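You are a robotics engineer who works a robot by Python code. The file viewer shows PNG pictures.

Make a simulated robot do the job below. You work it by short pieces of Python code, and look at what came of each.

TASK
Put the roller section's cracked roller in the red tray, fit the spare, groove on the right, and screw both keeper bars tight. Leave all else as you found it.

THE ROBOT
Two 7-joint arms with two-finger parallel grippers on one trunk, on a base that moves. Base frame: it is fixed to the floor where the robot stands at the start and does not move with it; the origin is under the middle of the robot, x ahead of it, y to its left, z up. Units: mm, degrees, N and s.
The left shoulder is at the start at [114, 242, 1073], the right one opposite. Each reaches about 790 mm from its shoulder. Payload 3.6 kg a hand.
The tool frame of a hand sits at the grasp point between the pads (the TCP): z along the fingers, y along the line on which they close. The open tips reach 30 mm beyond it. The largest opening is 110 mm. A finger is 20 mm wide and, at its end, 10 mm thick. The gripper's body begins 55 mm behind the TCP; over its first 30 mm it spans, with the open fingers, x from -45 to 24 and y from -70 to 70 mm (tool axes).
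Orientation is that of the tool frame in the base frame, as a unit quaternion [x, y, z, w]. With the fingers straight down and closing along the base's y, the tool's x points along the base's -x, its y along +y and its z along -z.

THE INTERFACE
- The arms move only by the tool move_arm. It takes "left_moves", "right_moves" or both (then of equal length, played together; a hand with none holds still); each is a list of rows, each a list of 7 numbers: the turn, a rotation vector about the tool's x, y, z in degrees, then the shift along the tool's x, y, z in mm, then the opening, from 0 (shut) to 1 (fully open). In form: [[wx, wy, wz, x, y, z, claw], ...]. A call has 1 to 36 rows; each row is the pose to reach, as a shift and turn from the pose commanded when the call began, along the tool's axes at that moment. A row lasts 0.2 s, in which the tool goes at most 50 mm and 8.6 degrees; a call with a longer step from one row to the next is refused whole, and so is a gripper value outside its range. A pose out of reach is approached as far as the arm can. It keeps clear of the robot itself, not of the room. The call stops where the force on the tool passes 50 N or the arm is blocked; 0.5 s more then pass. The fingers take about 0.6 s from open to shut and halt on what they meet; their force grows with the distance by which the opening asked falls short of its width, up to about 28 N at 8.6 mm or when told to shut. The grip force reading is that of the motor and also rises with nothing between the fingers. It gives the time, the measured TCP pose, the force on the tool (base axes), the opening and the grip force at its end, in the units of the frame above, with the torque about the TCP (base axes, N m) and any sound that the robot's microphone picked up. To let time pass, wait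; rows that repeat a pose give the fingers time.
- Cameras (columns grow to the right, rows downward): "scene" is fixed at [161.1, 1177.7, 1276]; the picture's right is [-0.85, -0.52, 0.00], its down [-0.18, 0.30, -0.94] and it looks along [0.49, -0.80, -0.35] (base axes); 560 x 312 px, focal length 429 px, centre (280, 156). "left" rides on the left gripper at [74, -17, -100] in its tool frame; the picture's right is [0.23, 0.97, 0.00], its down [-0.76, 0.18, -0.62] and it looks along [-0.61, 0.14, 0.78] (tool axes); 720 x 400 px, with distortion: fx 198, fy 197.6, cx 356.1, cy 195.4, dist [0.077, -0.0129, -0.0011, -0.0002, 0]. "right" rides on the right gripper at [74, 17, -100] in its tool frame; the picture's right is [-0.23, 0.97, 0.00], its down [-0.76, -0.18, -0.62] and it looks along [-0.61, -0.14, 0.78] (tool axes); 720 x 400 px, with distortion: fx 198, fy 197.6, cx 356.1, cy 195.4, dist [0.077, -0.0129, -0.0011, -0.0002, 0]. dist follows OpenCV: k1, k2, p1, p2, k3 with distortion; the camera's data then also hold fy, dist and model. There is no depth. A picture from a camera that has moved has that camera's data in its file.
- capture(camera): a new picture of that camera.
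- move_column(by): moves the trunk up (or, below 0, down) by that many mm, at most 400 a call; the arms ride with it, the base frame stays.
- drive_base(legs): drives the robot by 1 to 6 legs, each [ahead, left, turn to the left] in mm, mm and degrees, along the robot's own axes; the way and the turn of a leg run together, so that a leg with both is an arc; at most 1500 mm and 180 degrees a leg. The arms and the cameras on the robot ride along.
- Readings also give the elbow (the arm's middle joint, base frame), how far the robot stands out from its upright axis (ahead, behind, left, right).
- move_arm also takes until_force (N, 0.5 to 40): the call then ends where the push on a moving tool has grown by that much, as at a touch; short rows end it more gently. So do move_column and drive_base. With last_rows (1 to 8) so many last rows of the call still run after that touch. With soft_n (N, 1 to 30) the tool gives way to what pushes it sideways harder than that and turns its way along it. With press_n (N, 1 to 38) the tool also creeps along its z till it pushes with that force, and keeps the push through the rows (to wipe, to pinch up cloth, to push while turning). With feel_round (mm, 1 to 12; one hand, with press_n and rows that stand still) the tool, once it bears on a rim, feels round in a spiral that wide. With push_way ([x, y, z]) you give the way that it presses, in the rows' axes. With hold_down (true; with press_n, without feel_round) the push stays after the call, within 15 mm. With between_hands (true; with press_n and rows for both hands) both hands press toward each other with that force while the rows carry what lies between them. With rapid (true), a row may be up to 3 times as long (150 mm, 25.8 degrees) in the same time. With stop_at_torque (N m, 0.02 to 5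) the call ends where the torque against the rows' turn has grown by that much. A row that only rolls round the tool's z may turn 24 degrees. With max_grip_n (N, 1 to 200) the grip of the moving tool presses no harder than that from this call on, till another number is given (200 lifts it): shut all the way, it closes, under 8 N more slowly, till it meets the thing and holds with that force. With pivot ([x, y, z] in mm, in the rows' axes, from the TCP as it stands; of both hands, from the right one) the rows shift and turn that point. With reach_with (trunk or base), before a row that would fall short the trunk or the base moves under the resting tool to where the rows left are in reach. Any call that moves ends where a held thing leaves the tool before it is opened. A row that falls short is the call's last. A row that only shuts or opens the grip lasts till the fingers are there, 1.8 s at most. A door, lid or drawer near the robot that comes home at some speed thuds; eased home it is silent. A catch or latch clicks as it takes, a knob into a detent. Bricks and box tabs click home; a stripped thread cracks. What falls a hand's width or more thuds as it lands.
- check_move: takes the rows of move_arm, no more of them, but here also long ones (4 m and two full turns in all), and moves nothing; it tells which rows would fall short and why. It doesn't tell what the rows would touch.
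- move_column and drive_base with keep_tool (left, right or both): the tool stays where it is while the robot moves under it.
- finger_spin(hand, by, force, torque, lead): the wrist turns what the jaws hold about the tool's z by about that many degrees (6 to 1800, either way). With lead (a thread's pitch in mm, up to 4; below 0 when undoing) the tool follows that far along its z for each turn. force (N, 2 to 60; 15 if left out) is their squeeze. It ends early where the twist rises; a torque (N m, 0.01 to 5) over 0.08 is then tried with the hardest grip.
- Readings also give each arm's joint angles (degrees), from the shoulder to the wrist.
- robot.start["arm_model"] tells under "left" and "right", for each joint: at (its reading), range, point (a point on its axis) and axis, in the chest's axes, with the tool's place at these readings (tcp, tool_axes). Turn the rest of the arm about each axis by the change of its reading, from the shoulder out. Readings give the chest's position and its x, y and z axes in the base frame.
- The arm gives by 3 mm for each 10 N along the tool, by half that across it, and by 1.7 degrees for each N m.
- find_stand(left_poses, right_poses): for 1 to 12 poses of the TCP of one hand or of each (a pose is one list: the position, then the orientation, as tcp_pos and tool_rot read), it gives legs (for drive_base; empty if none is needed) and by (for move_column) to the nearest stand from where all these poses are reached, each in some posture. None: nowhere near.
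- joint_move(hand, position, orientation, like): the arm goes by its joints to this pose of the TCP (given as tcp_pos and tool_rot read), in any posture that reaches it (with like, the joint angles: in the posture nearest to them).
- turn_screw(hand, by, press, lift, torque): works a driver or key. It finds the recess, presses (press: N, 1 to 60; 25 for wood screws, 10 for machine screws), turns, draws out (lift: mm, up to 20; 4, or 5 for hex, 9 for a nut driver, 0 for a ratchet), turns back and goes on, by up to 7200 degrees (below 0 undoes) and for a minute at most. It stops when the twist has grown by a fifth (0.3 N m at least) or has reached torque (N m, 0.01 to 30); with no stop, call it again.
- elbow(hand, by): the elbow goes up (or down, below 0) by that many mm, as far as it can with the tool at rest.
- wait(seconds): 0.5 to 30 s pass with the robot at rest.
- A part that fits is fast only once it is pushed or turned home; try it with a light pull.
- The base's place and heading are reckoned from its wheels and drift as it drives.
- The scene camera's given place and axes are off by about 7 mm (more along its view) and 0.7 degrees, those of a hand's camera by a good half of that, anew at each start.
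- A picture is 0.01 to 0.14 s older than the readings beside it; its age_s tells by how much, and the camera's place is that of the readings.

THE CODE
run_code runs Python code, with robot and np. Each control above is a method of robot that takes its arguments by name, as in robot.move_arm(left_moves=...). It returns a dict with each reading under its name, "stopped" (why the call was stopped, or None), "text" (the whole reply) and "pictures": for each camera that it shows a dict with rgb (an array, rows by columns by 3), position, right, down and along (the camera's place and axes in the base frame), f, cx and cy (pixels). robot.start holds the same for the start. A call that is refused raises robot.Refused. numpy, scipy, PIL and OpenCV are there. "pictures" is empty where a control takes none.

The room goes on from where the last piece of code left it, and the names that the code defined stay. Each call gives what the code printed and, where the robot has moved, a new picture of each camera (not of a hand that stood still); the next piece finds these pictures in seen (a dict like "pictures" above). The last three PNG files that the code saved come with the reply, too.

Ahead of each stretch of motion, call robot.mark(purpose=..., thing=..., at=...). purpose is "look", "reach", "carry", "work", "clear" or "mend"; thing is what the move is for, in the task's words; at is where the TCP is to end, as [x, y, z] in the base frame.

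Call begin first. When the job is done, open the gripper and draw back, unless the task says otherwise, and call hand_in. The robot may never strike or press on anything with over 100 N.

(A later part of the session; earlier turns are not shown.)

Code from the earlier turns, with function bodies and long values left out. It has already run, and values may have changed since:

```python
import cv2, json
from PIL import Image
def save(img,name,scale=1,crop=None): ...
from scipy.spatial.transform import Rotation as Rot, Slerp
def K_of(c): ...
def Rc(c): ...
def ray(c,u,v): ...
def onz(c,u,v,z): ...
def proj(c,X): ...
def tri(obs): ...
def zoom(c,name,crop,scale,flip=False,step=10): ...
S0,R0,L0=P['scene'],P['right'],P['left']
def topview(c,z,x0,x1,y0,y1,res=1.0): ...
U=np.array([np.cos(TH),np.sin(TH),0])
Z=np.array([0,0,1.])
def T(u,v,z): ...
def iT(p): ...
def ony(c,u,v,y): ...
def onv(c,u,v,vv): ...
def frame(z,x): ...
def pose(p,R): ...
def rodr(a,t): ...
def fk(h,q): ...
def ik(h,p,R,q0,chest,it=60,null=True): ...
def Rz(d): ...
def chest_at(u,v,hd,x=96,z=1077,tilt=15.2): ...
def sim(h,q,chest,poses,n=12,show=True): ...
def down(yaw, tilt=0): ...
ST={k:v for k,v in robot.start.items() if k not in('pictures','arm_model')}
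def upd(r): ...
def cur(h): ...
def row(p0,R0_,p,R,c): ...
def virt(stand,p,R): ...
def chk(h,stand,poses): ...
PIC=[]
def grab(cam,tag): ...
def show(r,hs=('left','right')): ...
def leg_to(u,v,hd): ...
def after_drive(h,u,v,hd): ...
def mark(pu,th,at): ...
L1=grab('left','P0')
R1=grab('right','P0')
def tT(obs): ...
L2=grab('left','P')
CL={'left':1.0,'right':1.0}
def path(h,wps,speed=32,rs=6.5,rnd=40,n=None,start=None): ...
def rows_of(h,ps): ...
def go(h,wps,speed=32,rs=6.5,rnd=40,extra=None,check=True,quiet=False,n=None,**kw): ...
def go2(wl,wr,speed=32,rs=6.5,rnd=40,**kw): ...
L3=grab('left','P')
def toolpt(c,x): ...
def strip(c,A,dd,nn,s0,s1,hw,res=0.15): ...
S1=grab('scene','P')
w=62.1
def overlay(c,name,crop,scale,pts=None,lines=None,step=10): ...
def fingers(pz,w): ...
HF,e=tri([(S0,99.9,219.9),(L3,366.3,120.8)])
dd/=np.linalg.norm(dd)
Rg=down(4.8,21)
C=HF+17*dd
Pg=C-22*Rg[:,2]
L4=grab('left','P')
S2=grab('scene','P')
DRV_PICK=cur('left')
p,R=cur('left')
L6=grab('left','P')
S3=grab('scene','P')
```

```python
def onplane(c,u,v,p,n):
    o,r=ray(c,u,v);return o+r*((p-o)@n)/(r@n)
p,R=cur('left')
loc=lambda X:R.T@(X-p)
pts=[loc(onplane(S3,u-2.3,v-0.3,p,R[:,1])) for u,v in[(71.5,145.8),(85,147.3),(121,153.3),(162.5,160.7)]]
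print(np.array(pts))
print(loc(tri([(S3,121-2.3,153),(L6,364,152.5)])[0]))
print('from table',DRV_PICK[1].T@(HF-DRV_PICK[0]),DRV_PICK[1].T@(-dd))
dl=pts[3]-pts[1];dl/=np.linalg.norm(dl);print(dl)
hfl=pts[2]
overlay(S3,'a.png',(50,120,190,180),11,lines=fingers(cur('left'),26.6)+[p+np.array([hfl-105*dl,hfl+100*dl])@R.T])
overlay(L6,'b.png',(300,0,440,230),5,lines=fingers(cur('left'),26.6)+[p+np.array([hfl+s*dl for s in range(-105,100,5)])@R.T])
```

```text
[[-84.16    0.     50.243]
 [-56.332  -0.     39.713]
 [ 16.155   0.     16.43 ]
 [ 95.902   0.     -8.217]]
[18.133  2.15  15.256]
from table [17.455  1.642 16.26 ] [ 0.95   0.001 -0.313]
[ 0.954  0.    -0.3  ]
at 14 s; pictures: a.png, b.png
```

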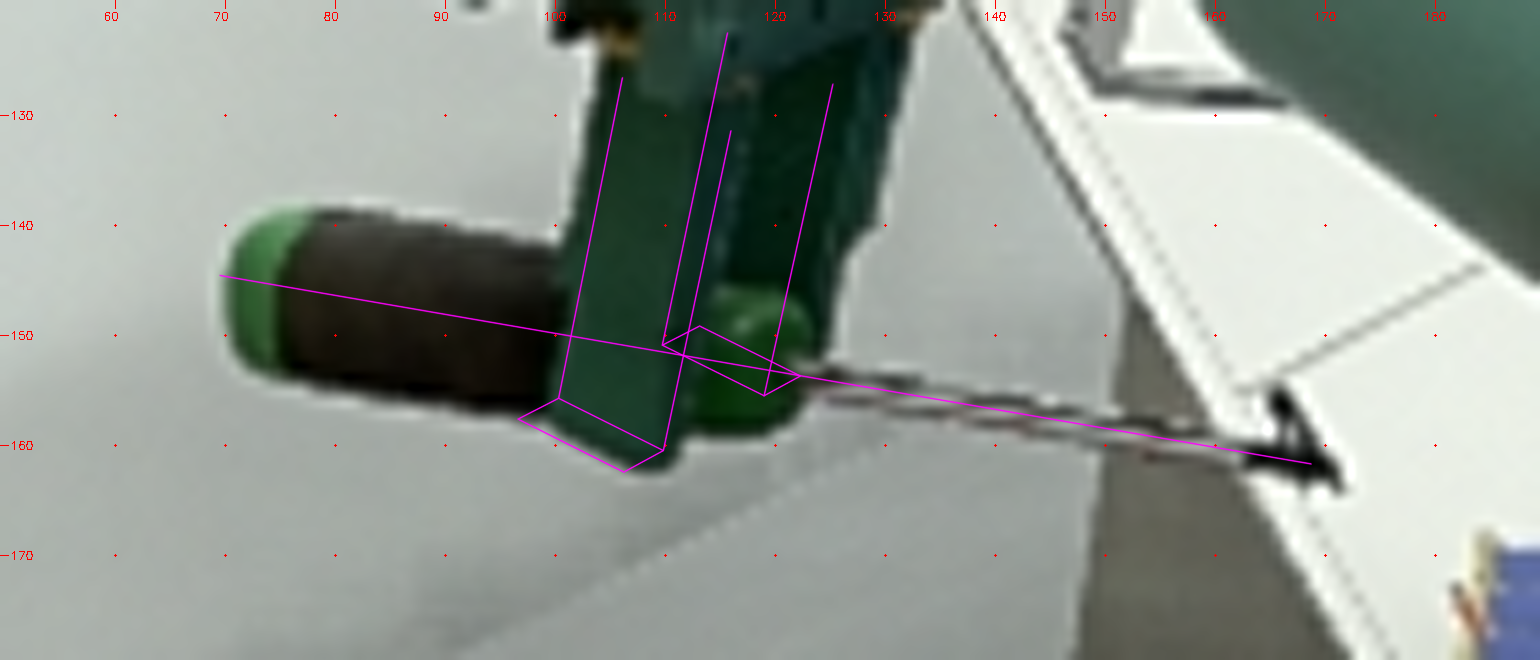

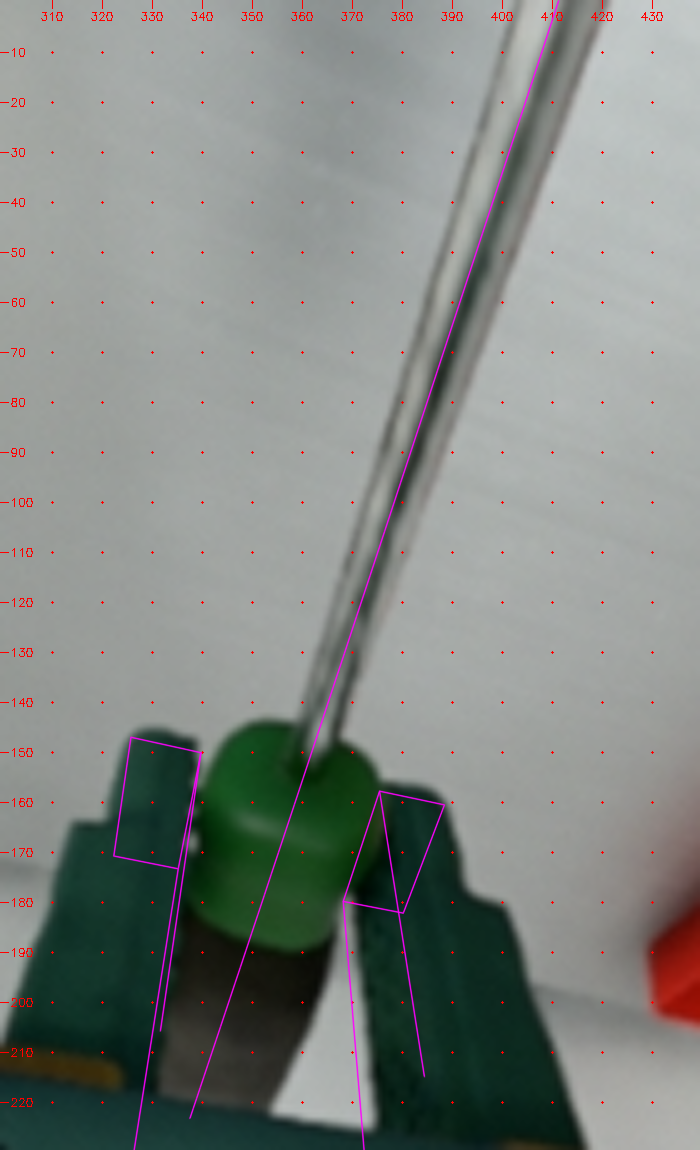

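```python
hfl=np.array([17,0.3,16.3]);dl=np.array([0.952,0,-0.305]);dl/=np.linalg.norm(dl)
HL=T(650,240,1100);RL=down(-104.5,58)
def rgrip(pl,Rl,back=0):
    d=Rl@dl;hf=pl+Rl@hfl
    x=Rl[:,1]*(1 if Rl[:,1]@U<0 else -1)
    return hf-(66+back)*d,frame(d,x)
pr,Rr=rgrip(HL,RL,85);print(iT(pr))
mark('carry','screwdriver',HL)
go2([(T(790,510,1075),down(-20,28)),(HL,RL)],[(pr-25*Rr[:,2],Rr,0.5),(pr,Rr,0.5)],rnd=80)
L7=grab('left','P');R2=grab('right','P');S4=grab('scene','P')
p,R=cur('left');ax=p+np.array([hfl+s*dl for s in range(-105,101,5)])@R.T
overlay(R2,'a.png',(260,20,460,240),5,lines=fingers(cur('left'),26.6)+fingers(cur('right'),ST['right_grip_width'])+[ax])
```

```text
[ 620.223  123.663 1174.481]
t 18.8 stopped: None
  left uvz [ 650.8  241.  1099.3] z [-0.21  -0.824 -0.526] x [ 0.127  0.511 -0.85 ] F [-0.5 -0.4 -0.7] Tq [-0.01, 0.0, -0.02] w 26.6 g 28.4 q [97.2, 44.7, -54.5, 113.0, 137.9, -76.2, 1.3]
  right uvz [ 619.6  123.8 1175.3] z [ 0.191  0.738 -0.647] x [-0.968  0.249 -0.001] F [-0.1  0.5 -0.8] Tq [-0.01, 0.01, 0.02] w 53.8 g 0.1 q [118.4, 39.4, -63.9, 101.0, -80.2, 87.9, -134.4]
   ["left joints allow a turn about the tool's z of: [230.0, -200.0]", "right joints allow a turn about the tool's z of: [340.0, -30.0]", 'robot x, y, heading: [114.4, 329.3, -4.0]', 'chest position: [213.3, 320.5, 1078.1]']
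at 19 s; pictures: scene, right, left, a.png
```

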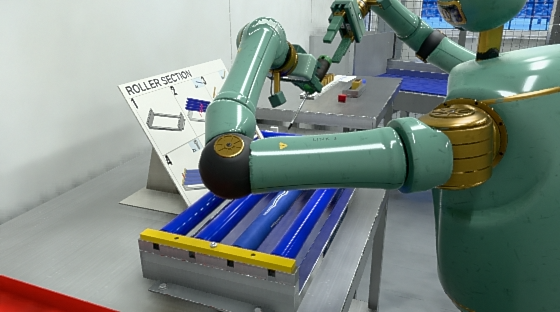

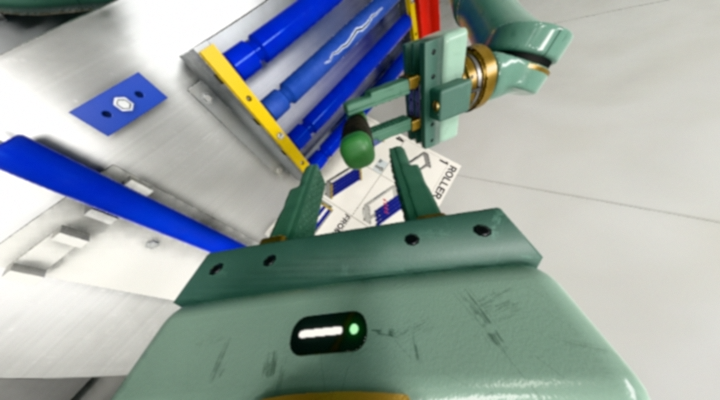

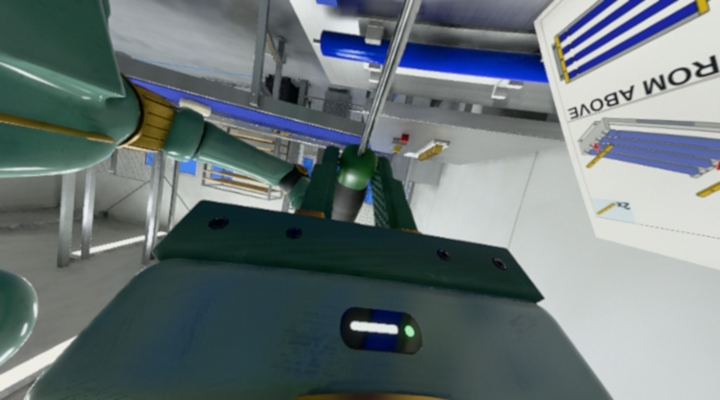

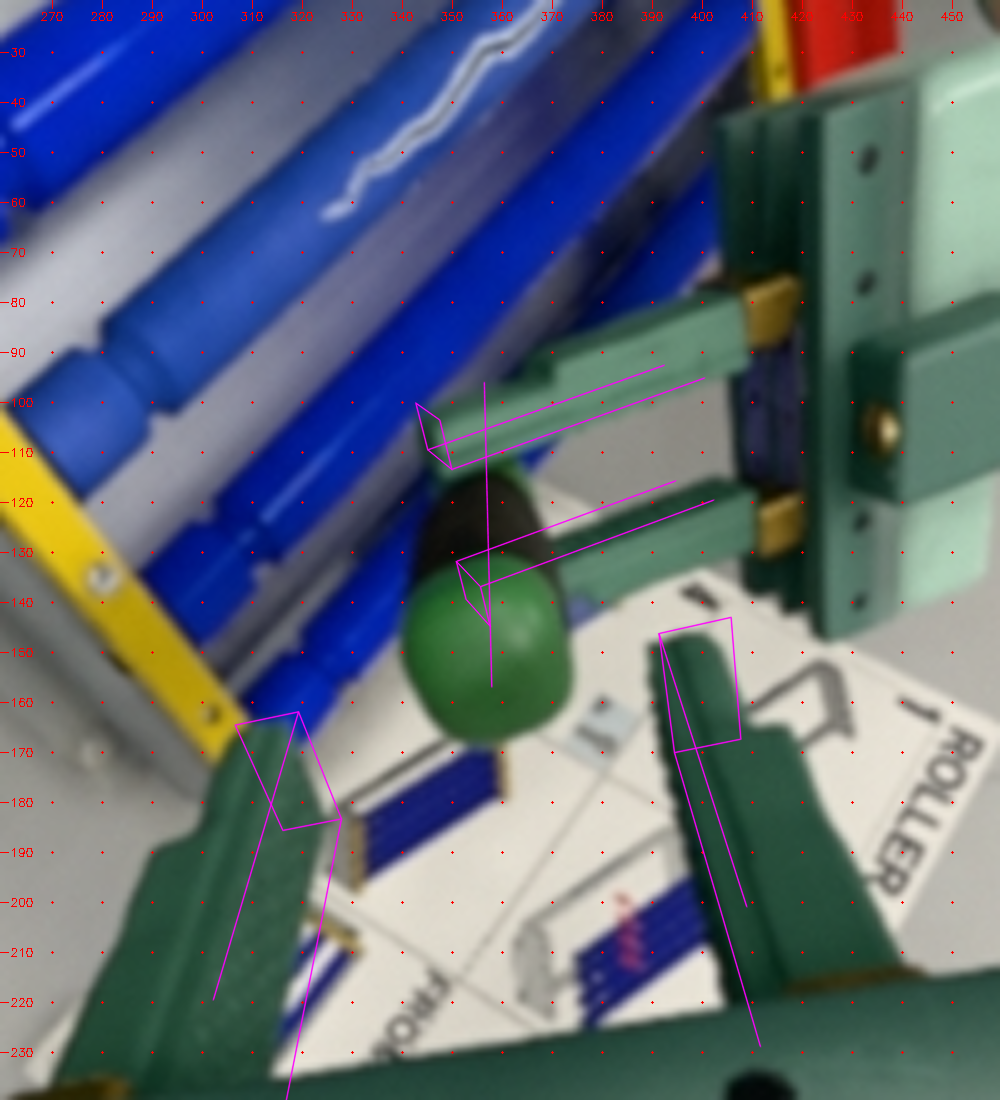

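```python
pr,Rr=rgrip(*cur('left'),0)
mark('reach','screwdriver',pr)
go('right',[(pr,Rr,0.42)],speed=22)
R3=grab('right','P');L8=grab('left','P')
p,R=cur('right');print(R.T@(rgrip(*cur('left'),0)[0]-p),R.T@cur('left')[1]@dl)
p,R=cur('left');ax=p+np.array([hfl+s*dl for s in range(-105,101,5)])@R.T
overlay(R3,'a.png',(280,80,440,240),6,lines=fingers(cur('left'),26.6)+fingers(cur('right'),ST['right_grip_width'])+[ax])
overlay(L8,'b.png',(280,120,440,240),8,lines=fingers(cur('left'),26.6)+fingers(cur('right'),ST['right_grip_width'])+[ax])
```

```text
t 20.5 stopped: None
  right uvz [ 636.5  188.5 1119.6] z [ 0.187  0.739 -0.647] x [-0.969  0.248  0.002] F [-0.3 -0.   0.6] Tq [-0.01, 0.02, -0.02] w 47.2 g 0.0 q [113.0, 31.8, -67.5, 104.8, -86.4, 77.0, -125.0]
   ["right joints allow a turn about the tool's z of: [300.0, -40.0]", 'robot x, y, heading: [114.4, 329.3, -4.0]', 'chest position: [213.3, 320.4, 1078.1]']
[-1.72  -2.03  -2.156] [-0.001  0.     1.   ]
at 20 s; pictures: scene, right, a.png, b.png
```

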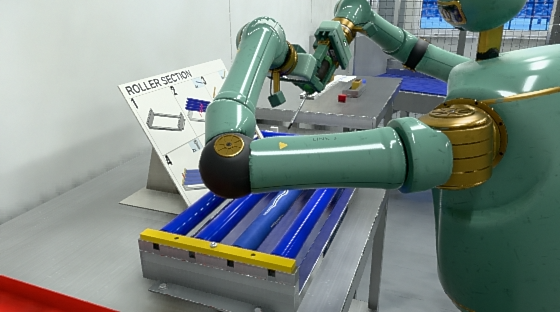

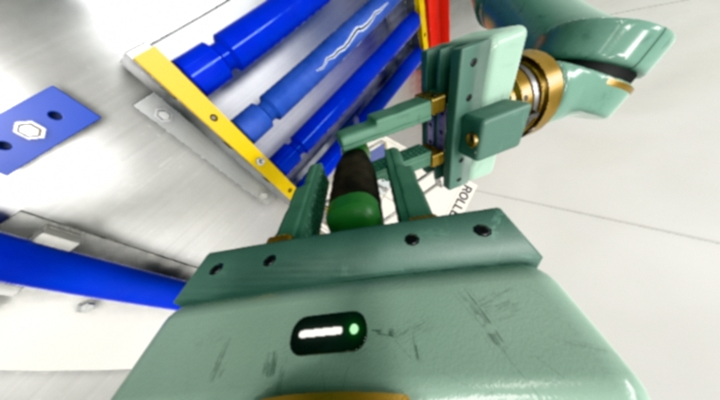

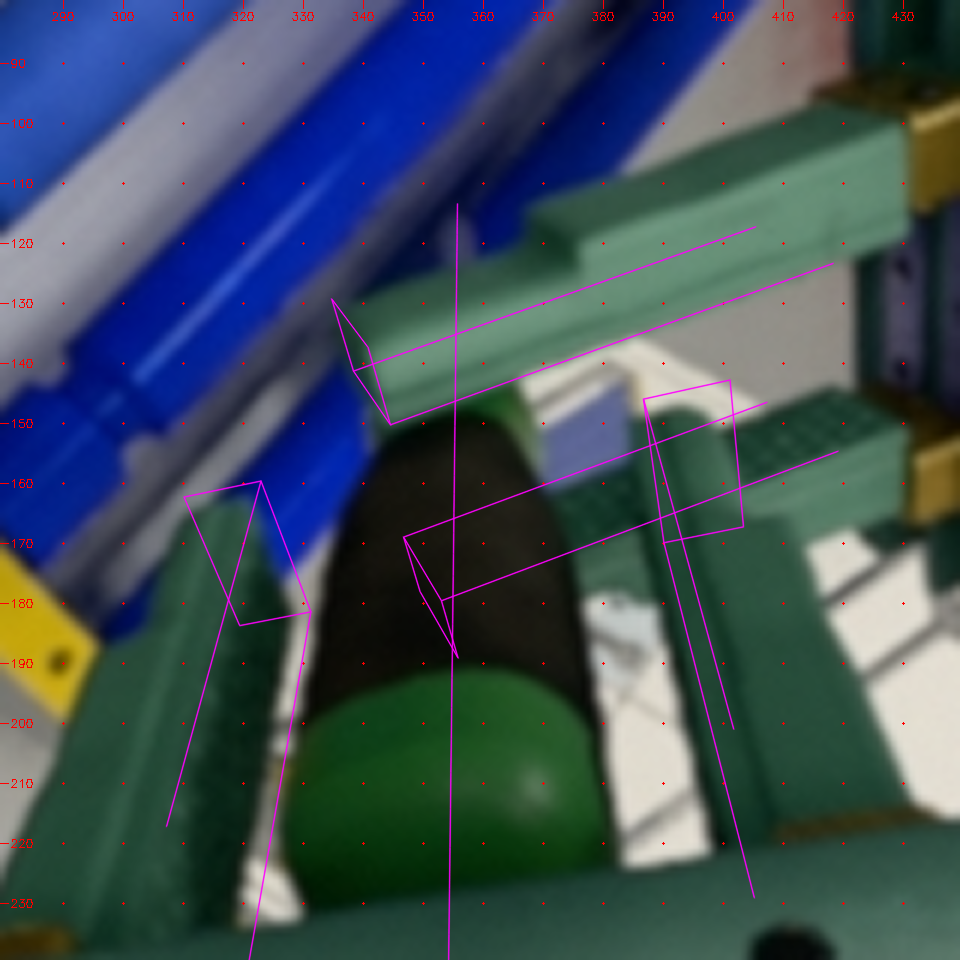

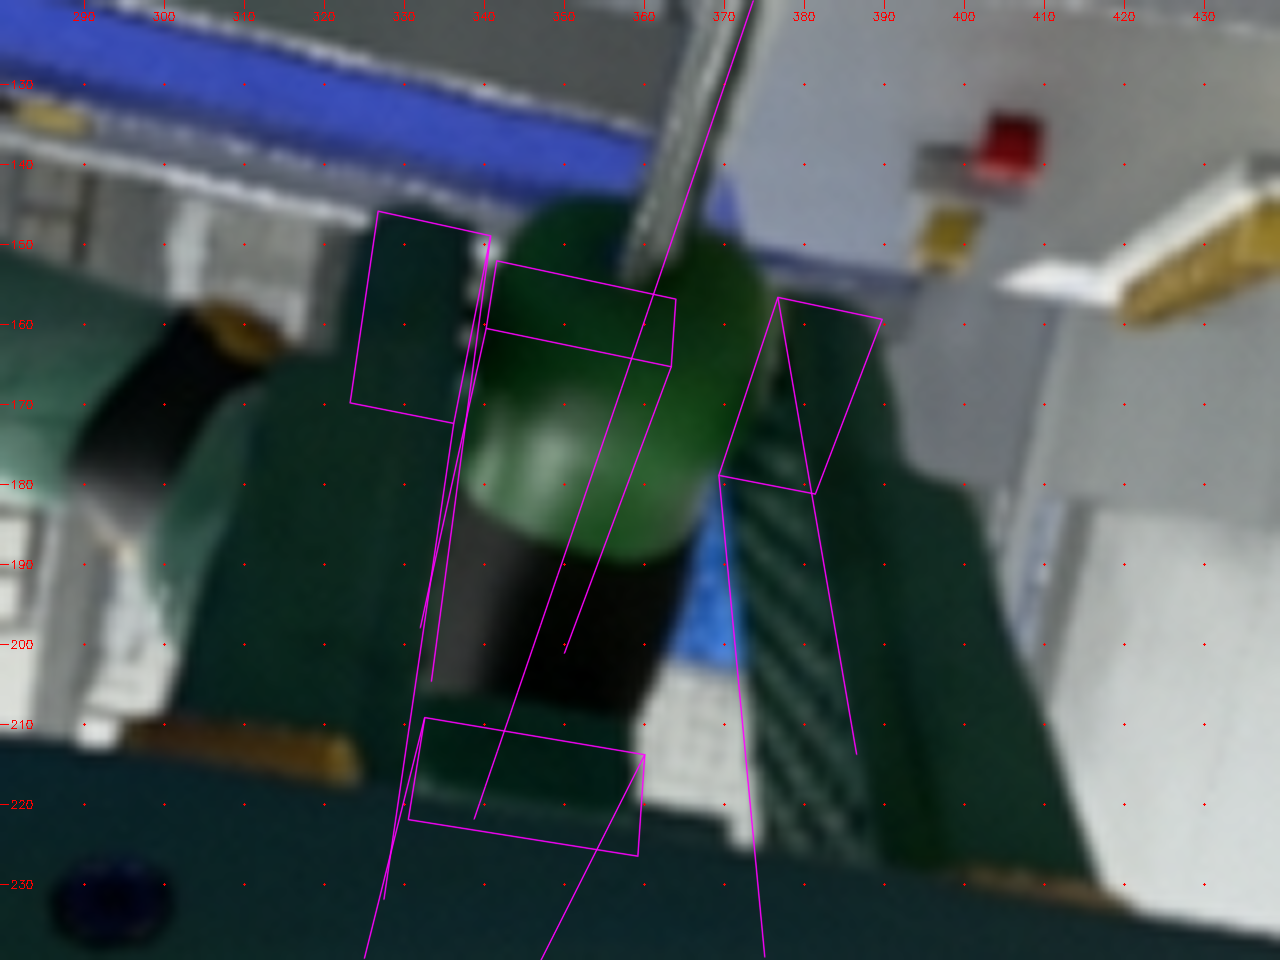

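```python
r=robot.move_arm(right_moves=[[0,0,0,-1.8,-1,0,0.38],[0,0,0,-1.8,-1,0,0.0],[0,0,0,-1.8,-1,0,0.0]]);CL['right']=0;show(r)
HO=(cur('left'),cur('right'))
R4=grab('right','P');L9=grab('left','P')
for c in PIC:
    if c['cam']!='scene':
        p,R=c['pose'];print(c['cam'],R.T@(c['position']-p),R.T@c['along'])
r=robot.capture(camera='left');print(r['text'])
```

```text
t 21.3 stopped: None
  left uvz [ 651.   238.2 1099.6] z [-0.211 -0.823 -0.527] x [ 0.126  0.512 -0.85 ] F [ 1.  -1.9 -1.7] Tq [0.08, 0.05, 0.09] w 26.6 g 28.0 q [97.3, 44.4, -54.6, 112.5, 138.2, -76.6, 1.1]
  right uvz [ 636.1  187.3 1119.3] z [ 0.187  0.739 -0.647] x [-0.969  0.248  0.002] F [-1.4  2.5 -0.4] Tq [0.0, -0.01, 0.01] w 29.1 g 28.3 q [112.9, 31.8, -67.5, 104.5, -86.2, 77.1, -125.4]
   ["right joints allow a turn about the tool's z of: [300.0, -40.0]", 'robot x, y, heading: [114.4, 329.3, -4.0]', 'chest position: [213.2, 320.5, 1078.1]']
left [ 72.84  -17.042 -99.547] [-0.607  0.141  0.782]
right [  75.561   16.315 -101.85 ] [-0.607 -0.142  0.782]
left [  74.312  -18.424 -102.343] [-0.606  0.14   0.783]
left [  73.43   -17.108 -100.295] [-0.608  0.141  0.781]
left [  71.816  -16.769 -100.467] [-0.608  0.138  0.782]
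left [  72.982  -16.433 -100.794] [-0.608  0.14   0.781]
left [  74.338  -16.205 -101.33 ] [-0.608  0.142  0.781]
left [  72.599  -16.294 -100.312] [-0.606  0.143  0.782]
right [  74.582   16.585 -101.786] [-0.607 -0.143  0.782]
right [  73.495   16.568 -101.226] [-0.607 -0.143  0.781]
left [  73.288  -16.994 -101.043] [-0.608  0.143  0.781]
right [  73.841   16.93  -100.643] [-0.606 -0.14   0.783]
left [  71.36   -16.064 -100.843] [-0.604  0.139  0.784]
taken
at 21 s; pictures: scene, right
```

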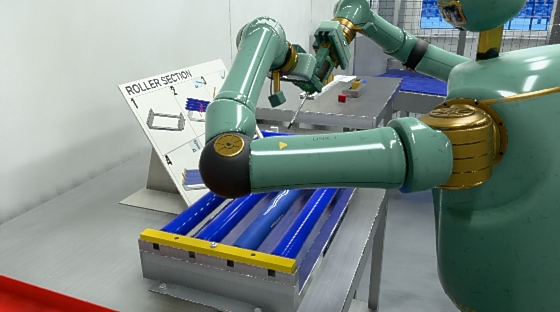

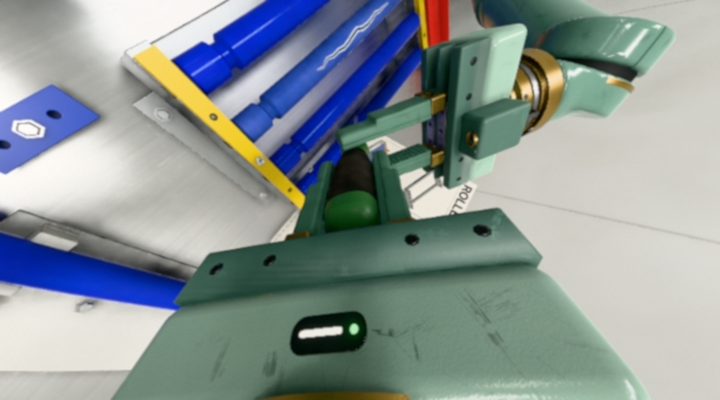

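```python
for c in (L7,L8,L9,R3,R4):
    print(c['cam'],iT(c['position']),iT(c['pose'][0]),c['along'],Rot.from_matrix(c['pose'][1]).as_quat())
print(iT(seen['right']['position']), r.keys())
```

```text
left [ 665.314  364.764 1090.4  ] [ 650.823  241.033 1099.3  ] [ 0.079 -0.992  0.103] [ 0.637  0.598 -0.356  0.332]
left [ 665.587  363.493 1091.1  ] [ 650.895  238.68  1099.8  ] [ 0.074 -0.992  0.103] [ 0.639  0.597 -0.356  0.33 ]
left [ 665.75   361.632 1092.2  ] [ 651.001  238.152 1099.6  ] [ 0.075 -0.992  0.099] [ 0.637  0.598 -0.356  0.331]
right [ 549.013  142.232 1197.9  ] [ 636.503  188.462 1119.6  ] [ 0.638  0.461 -0.616] [0.031 0.907 0.42  0.013]
right [ 548.43   141.832 1197.5  ] [ 636.088  187.319 1119.3  ] [ 0.637  0.465 -0.615] [0.031 0.907 0.42  0.013]
[ 548.43   141.832 1197.5  ] dict_keys(['stopped', 'text', 'taken', 'pictures'])
at 21 s; pictures: none, as the robot has not moved
```

```python
def orth(M):
    u,_,vt=np.linalg.svd(M);return u@vt
HE={}
for h in('left','right'):
    cs=[c for c in PIC+[L0,R0] if c['cam']==h]
    HE[h]=(np.array([74,-17 if h=='left' else 17,-100.3]),orth(np.mean([c['pose'][1].T@Rc(c) for c in cs],0)))
HE0=dict(HE)
def meas(h): return np.array(ST[h+'_tcp_pos'],float),Rot.from_quat(ST[h+'_tool_rot']).as_matrix()
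def campose(c):
    t,M=HE0[c['cam']];R=orth(Rc(c)@M.T);return c['position']-R@t,R
def blend(a,b,k): return a[0]*(1-k)+b[0]*k,orth(a[1]*(1-k)+b[1]*k)
def avg(l): return np.mean([a[0] for a in l],0),orth(np.mean([a[1] for a in l],0))
EST={'left':avg([c['pose'] for c in(L7,L8,L9)]+[campose(c) for c in(L7,L8,L9)]),'right':avg([R4['pose'],campose(R4)])}
def cur(h): return EST[h][0].copy(),EST[h][1].copy()
HO=(cur('left'),cur('right'))
def meas2(h):
    c=dict(robot.capture(camera=h)['pictures'][h]);c['cam']=h
    return avg([meas(h),campose(c)])
def resync(hs=('left','right')):
    for h in hs: EST[h]=meas2(h)
def mv(**kw):
    r=robot.move_arm(**kw);upd(r)
    special=r['stopped'] is not None or any(k in kw for k in('press_n','soft_n','reach_with'))
    for h in('left','right'):
        p,R=EST[h];rows=kw.get(h+'_moves')
        if rows:
            w=np.array(rows[-1],float);p=p+R@w[3:6];R=R@Rot.from_rotvec(np.radians(w[:3])).as_matrix();CL[h]=float(w[6])
        m=meas2(h)
        far=np.linalg.norm(m[0]-p)>3.5
        EST[h]=m if (rows and special) or far else blend((p,R),m,0.3)
    return r
def go(h,wps,speed=32,rs=6.5,rnd=40,extra=None,check=True,quiet=False,n=None,**kw):
    ps=path(h,wps,speed,rs,rnd,n)
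    for c in (extra or []): ps.append((ps[-1][0],ps[-1][1],c))
    rows=rows_of(h,ps)
    if check:
        t=robot.check_move(**{h+'_moves':rows})['text']
        if 'every row is in reach' not in t: print('NOT RUN:',t); raise RuntimeError('reach')
    r=mv(**{h+'_moves':rows},**kw)
    if not quiet: show(r,(h,))
    return r
def go2(wl,wr,speed=32,rs=6.5,rnd=40,**kw):
    n=max(len(path('left',wl,speed,rs,rnd)),len(path('right',wr,speed,rs,rnd)))
    pl=path('left',wl,speed,rs,rnd,n);pr=path('right',wr,speed,rs,rnd,n)
    a=dict(left_moves=rows_of('left',pl),right_moves=rows_of('right',pr))
    t=robot.check_move(**a)['text']
    if 'every row is in reach' not in t: print('NOT RUN:',t); raise RuntimeError('reach')
    r=mv(**a,**kw);show(r);return r
def fixcam(c,pz=None):
    c=dict(c);p,R=pz or c['pose'];t,M=HE[c['cam']];A=R@M
    c.setdefault('raw',(c['position'],Rc(c)));c['pose']=(p,R)
    c['position']=p+R@t;c['right'],c['down'],c['along']=A[:,0],A[:,1],A[:,2];return c
for c in PIC+[L0,R0]:
    if c['cam']!='scene': c.update(fixcam(c,avg([c['pose'],campose(c)])))
def grab(cam,tag=''):
    c=dict(robot.capture(camera=cam)['pictures'][cam]); c['cam']=cam;c['tag']=tag;c['base']=list(ST['robot x, y, heading'])
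    if cam!='scene': c=fixcam(c,cur(cam));c['w']=ST[cam+'_grip_width']
    PIC.append(c); return c
p,R=cur('left')
mark('clear','screwdriver',T(680,390,1120))
ps=[(p,R,0.45)];CL['left']=0.45
ps+=path('left',[(p-60*R[:,2],R,0.45),(T(680,390,1120),down(-100,52),0.45)],speed=28,rnd=25)
r=mv(left_moves=rows_of('left',ps));show(r)
L10=grab('left','P');R5=grab('right','P')
```

```text
t 23.7 stopped: None
  left uvz [ 680.   390.4 1120. ] z [-0.136 -0.777 -0.615] x [ 0.108  0.606 -0.788] F [-0.2  0.7  0.7] Tq [-0.01, -0.04, 0.0] w 49.6 g 0.0 q [98.4, 65.5, -48.7, 109.7, 159.2, -96.1, -3.1]
  right uvz [ 636.2  187.1 1119.4] z [ 0.187  0.739 -0.647] x [-0.969  0.247  0.002] F [ 0.5 -0.5  0.3] Tq [-0.05, -0.01, 0.02] w 29.1 g 27.9 q [112.9, 31.9, -67.5, 104.4, -86.2, 77.2, -125.5]
   ["left joints allow a turn about the tool's z of: [210.0, -180.0]", 'robot x, y, heading: [114.4, 329.3, -4.0]', 'chest position: [213.2, 320.6, 1078.1]']
at 24 s; pictures: scene, left
```

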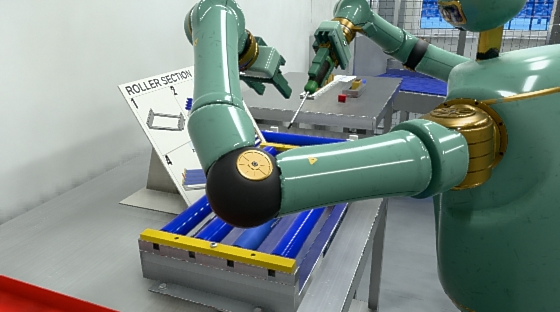

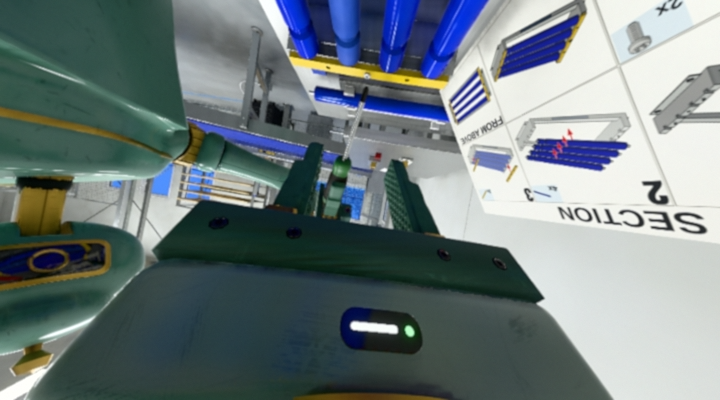

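```python
print(iT(ST['left_elbow']))
def chest(): return (np.array(ST['chest position']),np.array(ST['chest axes']).T)
sim('left',ST['left_joint angles'],chest(),[('w',T(665,340,1020),down(-90,35)),('w',T(659,280,985),down(-90,25))])
sim('right',ST['right_joint angles'],chest(),[('w',T(650,188,1130),down(-80,0)),('w',T(659,191,1120),down(-170,0))])
p,R=cur('right');ax=p+np.array([[0,0,s] for s in range(-40,166,5)])@R.T
overlay(R5,'a.png',(320,100,400,200),10,pts=p+np.array([[0,0,64],[0,0,149],[0,0,164]])@R.T)
overlay(L10,'b.png',(300,50,420,220),7,pts=p+np.array([[0,0,64],[0,0,149],[0,0,164]])@R.T)
S5=grab('scene');overlay(S5,'c.png',(270,50,350,140),11,pts=p+np.array([[0,0,64],[0,0,149],[0,0,164]])@R.T,lines=fingers((p,R),29))
```

```text
[ 563.464  732.177 1069.3  ]
left w [ 98.  59. -60. 123. 134. -92.  18.] err 0.0 maxerr 0.0 margin 21 elbow [ 589.  705. 1064.]
left w [106.  45. -75. 120. 127. -94.  28.] err 0.0 maxerr 0.0 margin 24 elbow [ 631.  639. 1085.]
right w [142.   6. -96.  74. -96. 122. -88.] err 0.0 maxerr 0.0 margin 28 elbow [ 467.  -28. 1260.]
right w [141.   4. -96.  73. -96. 121.   2.] err 0.0 maxerr 0.0 margin 27 elbow [ 473.  -23. 1254.]
at 24 s; pictures: a.png, b.png, c.png
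```

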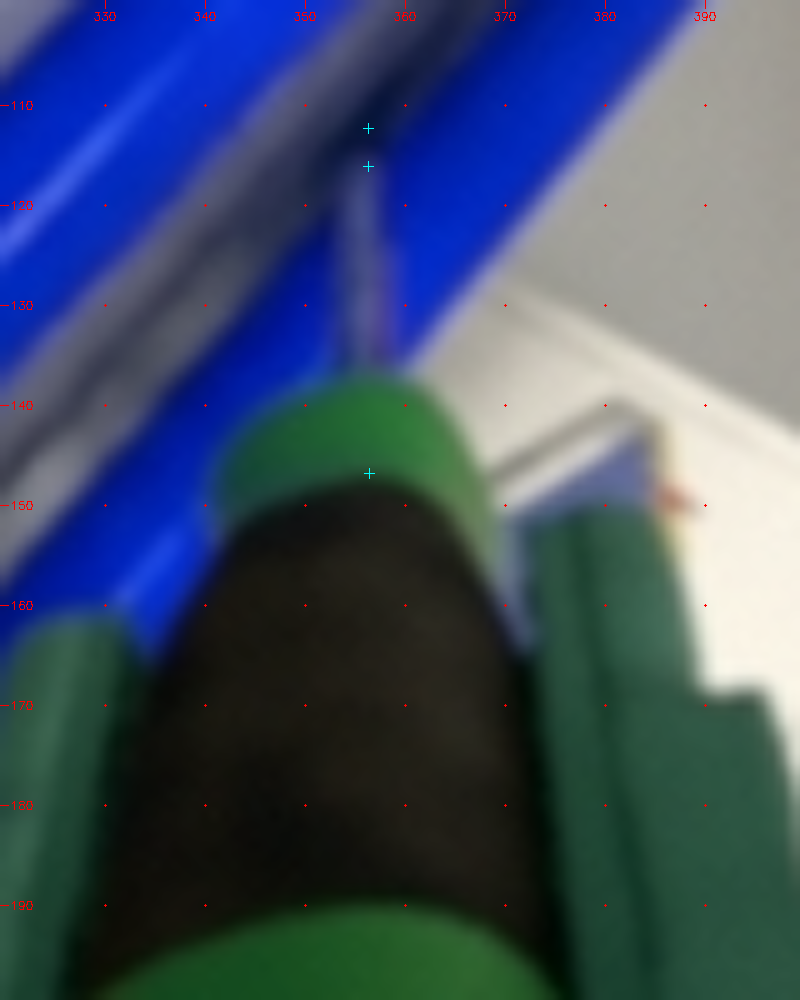

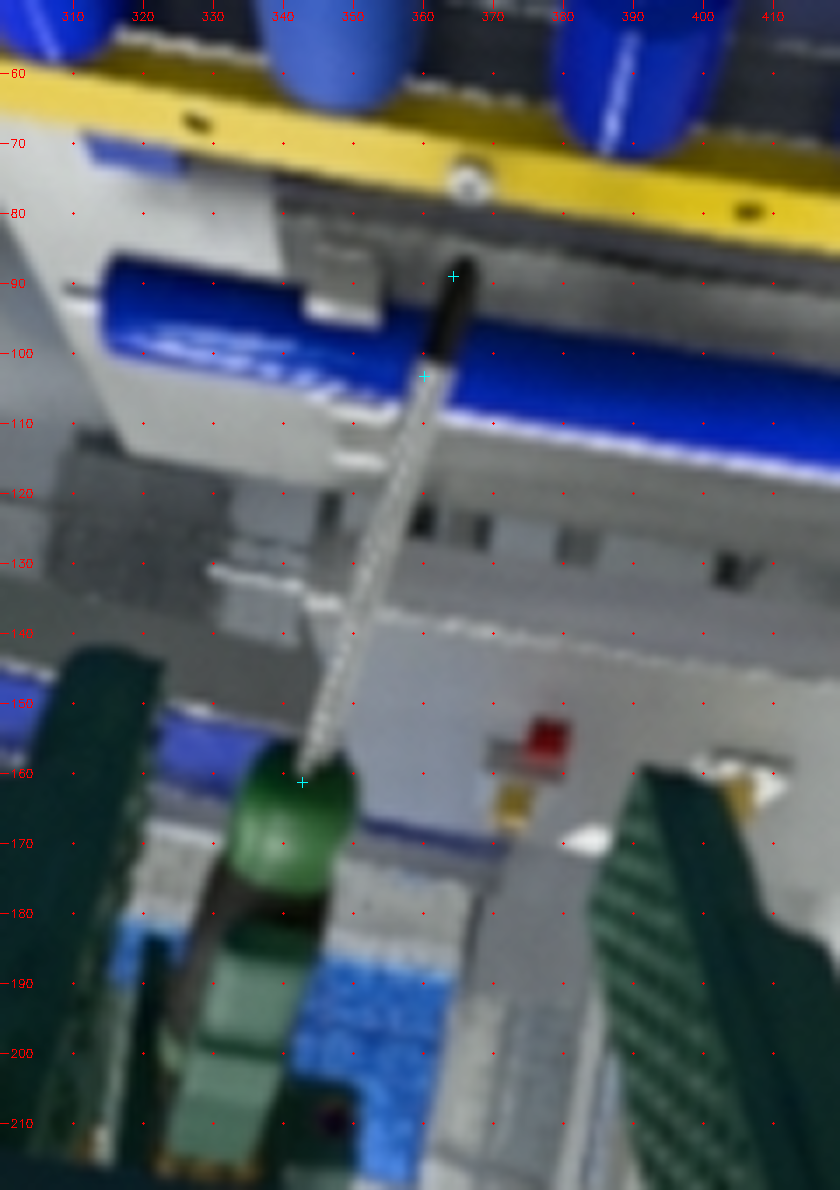

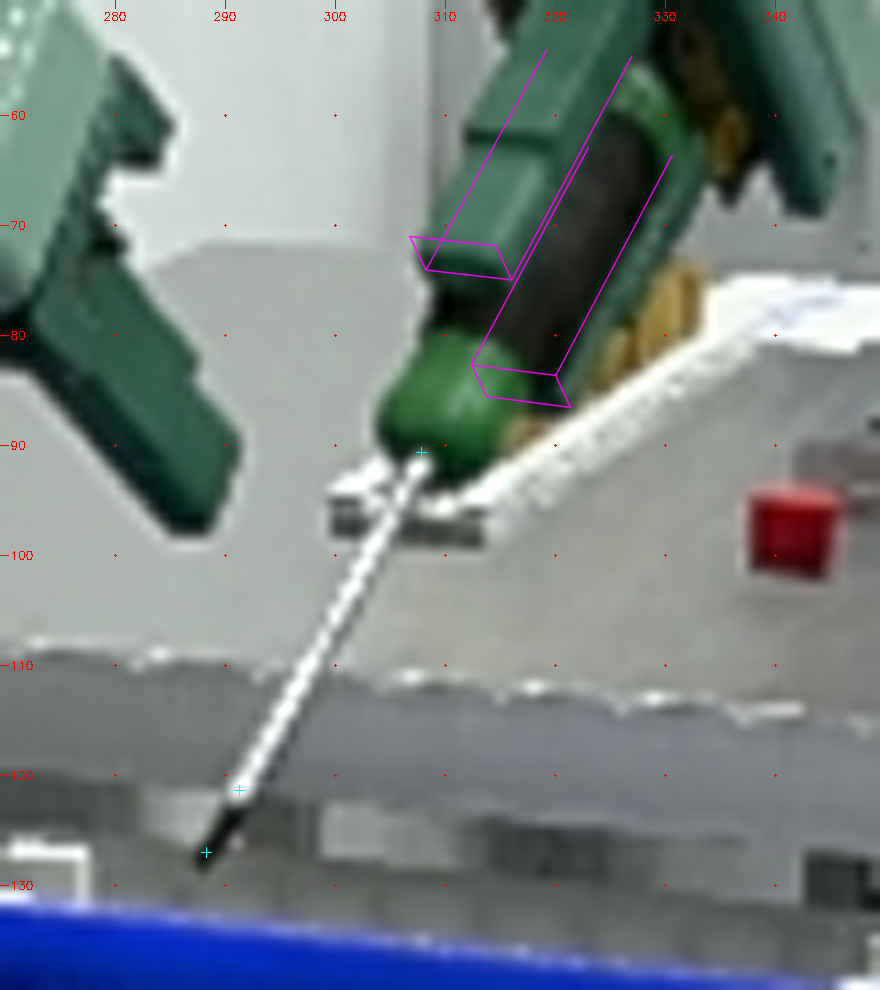

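```python
TIP=166
SR,e=tri([(R1,382,177.3),(L1,27,154),(R2,280,135),(L10,366.5,76)]);print(iT(SR),e)
tg=SR+Z*(TIP+16)
mark('carry',"screwdriver to the right keeper bar's screw",tg)
go2([(T(672,385,1050),down(-95,38),0.3),(T(662,340,1000),down(-90,30),0.3),(T(659,285,985),down(-90,30),0.3)],[(T(650,188,1135),down(-85,0)),(tg+Z*10,down(-170,0)),(tg,down(-180,0))],rs=7.5)
L11=grab('left','P');R6=grab('right','P')
def near(c,X,hw=30,hh=30):
    u,v=proj(c,X)[0];H,W=c['rgb'].shape[:2]
    x0=int(np.clip(u-hw,0,W-2*hw));y0=int(np.clip(v-hh,0,H-2*hh));return (x0,y0,x0+2*hw,y0+2*hh)
def tippts(): p,R=cur('right');return p+np.array([[0,0,TIP-15],[0,0,TIP]])@R.T
overlay(L11,'a.png',near(L11,SR+Z*10,40,40),12,pts=np.vstack([tippts(),SR]),step=5)
overlay(R6,'b.png',near(R6,SR,25,25),18,pts=np.vstack([tippts(),SR]),step=5)
```

```text
[658.176 194.006 933.2  ] [2.3, 0.6, 2.7, 1.4]
t 29.4 stopped: None
  left uvz [658.9 285.  985.1] z [ 0.    -0.5   -0.866] x [ 0.002  0.866 -0.5  ] F [ 1.   0.5 -1. ] Tq [0.0, -0.01, 0.01] w 32.6 g 0.1 q [98.8, 48.0, -66.7, 122.1, 124.5, -93.2, 26.6]
  right uvz [ 658.6  194.2 1115.1] z [-0.    -0.001 -1.   ] x [ 1.     0.001 -0.   ] F [-0.5  0.2 -0.5] Tq [-0.04, -0.01, -0.03] w 29.1 g 27.9 q [140.5, 4.0, -95.6, 72.5, -97.1, 121.1, 12.5]
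   ["left joints allow a turn about the tool's z of: [240.0, -200.0]", "right joints allow a turn about the tool's z of: [160.0, -180.0]", 'robot x, y, heading: [114.4, 329.3, -4.0]', 'chest position: [213.4, 320.7, 1078.1]']
at 29 s; pictures: scene, right, left, a.png, b.png
```

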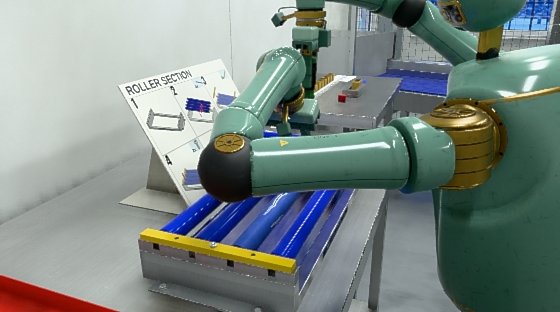

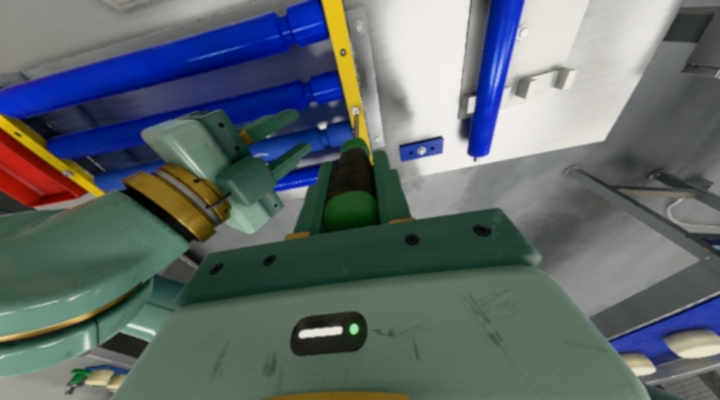

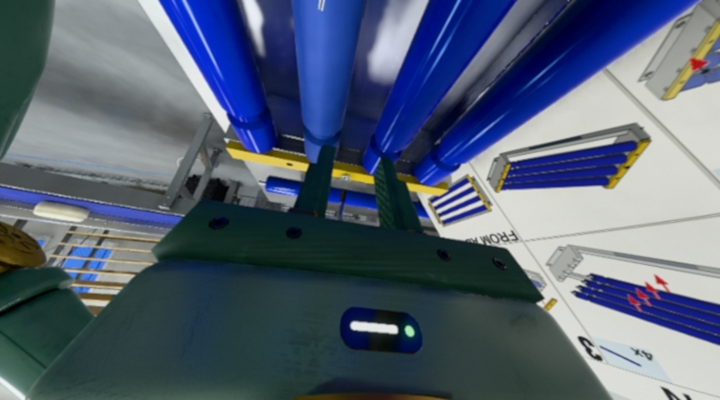

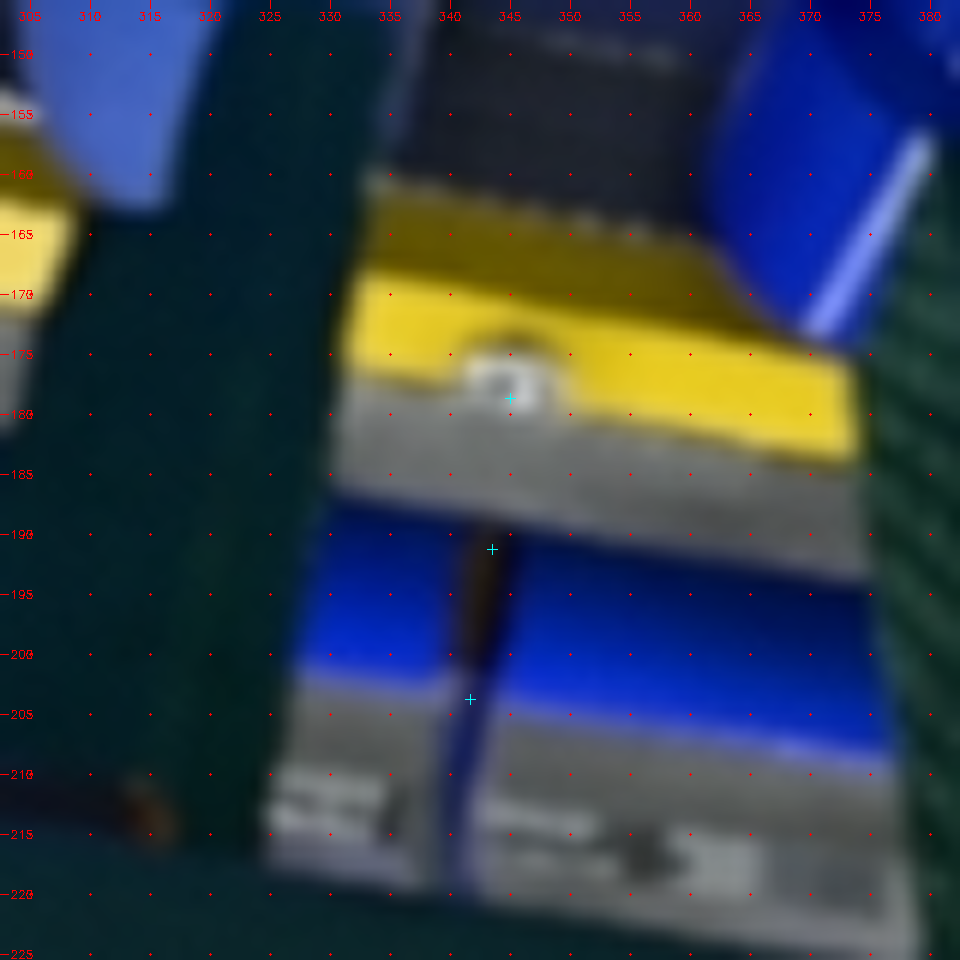

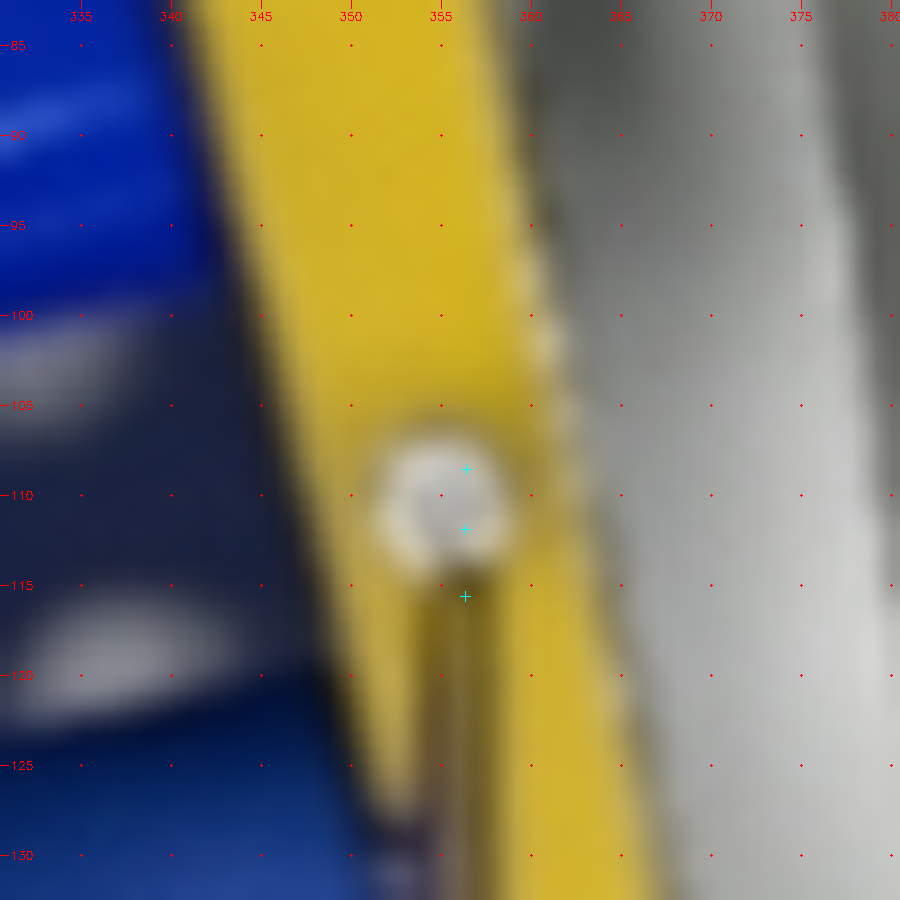

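```python
p,R=cur('right');tg=p+T(0,1.2,-7)
mark('work',"right keeper bar's screw",tg)
go('right',[(tg,down(-180))],n=2)
L12=grab('left','P');R7=grab('right','P')
SCR_R_POSE=cur('right')
r=robot.turn_screw(hand='right',by=-2880,press=10,lift=4);upd(r);resync(('right',));show(r)
L13=grab('left','P');R8=grab('right','P')
overlay(L12,'a.png',near(L11,SR+Z*10,30,30),14,step=5)
overlay(L13,'b.png',near(L11,SR+Z*10,30,30),14,step=5)
```

```text
t 30.1 stopped: None
  right uvz [ 659.   195.1 1108. ] z [-0.001 -0.001 -1.   ] x [ 1.    -0.001 -0.001] F [ 0.  -0.5  0. ] Tq [0.0, 0.0, 0.0] w 29.1 g 28.0 q [139.6, 4.2, -95.4, 73.6, -97.3, 120.1, 14.3]
   ["right joints allow a turn about the tool's z of: [160.0, -180.0]", 'robot x, y, heading: [114.4, 329.3, -4.0]', 'chest position: [213.4, 320.6, 1078.0]']
t 92.6 stopped: the bit has found no recess
  left uvz [658.8 284.9 985.1] z [ 0.001 -0.5   -0.866] x [ 0.003  0.866 -0.5  ] F [-0.   0.4 -0.6] Tq [-0.02, 0.03, 0.0] w 32.6 g 0.0 q [98.9, 48.0, -66.7, 122.1, 124.6, -93.2, 26.6]
  right uvz [ 660.4  194.1 1099.1] z [-0.004  0.005 -1.   ] x [ 0.943  0.332 -0.002] F [-0.7  0.6 -1.3] Tq [0.02, 0.06, -0.01] w 29.1 g 27.6 q [140.1, 4.6, -97.6, 75.0, -94.1, 116.6, -3.7]
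   ['robot x, y, heading: [114.4, 329.3, -4.0]', 'chest position: [213.3, 320.6, 1078.0]', 'turned: 0.0', 'stopped: the bit has found no recess']
at 93 s; pictures: scene, right, a.png, b.png
```

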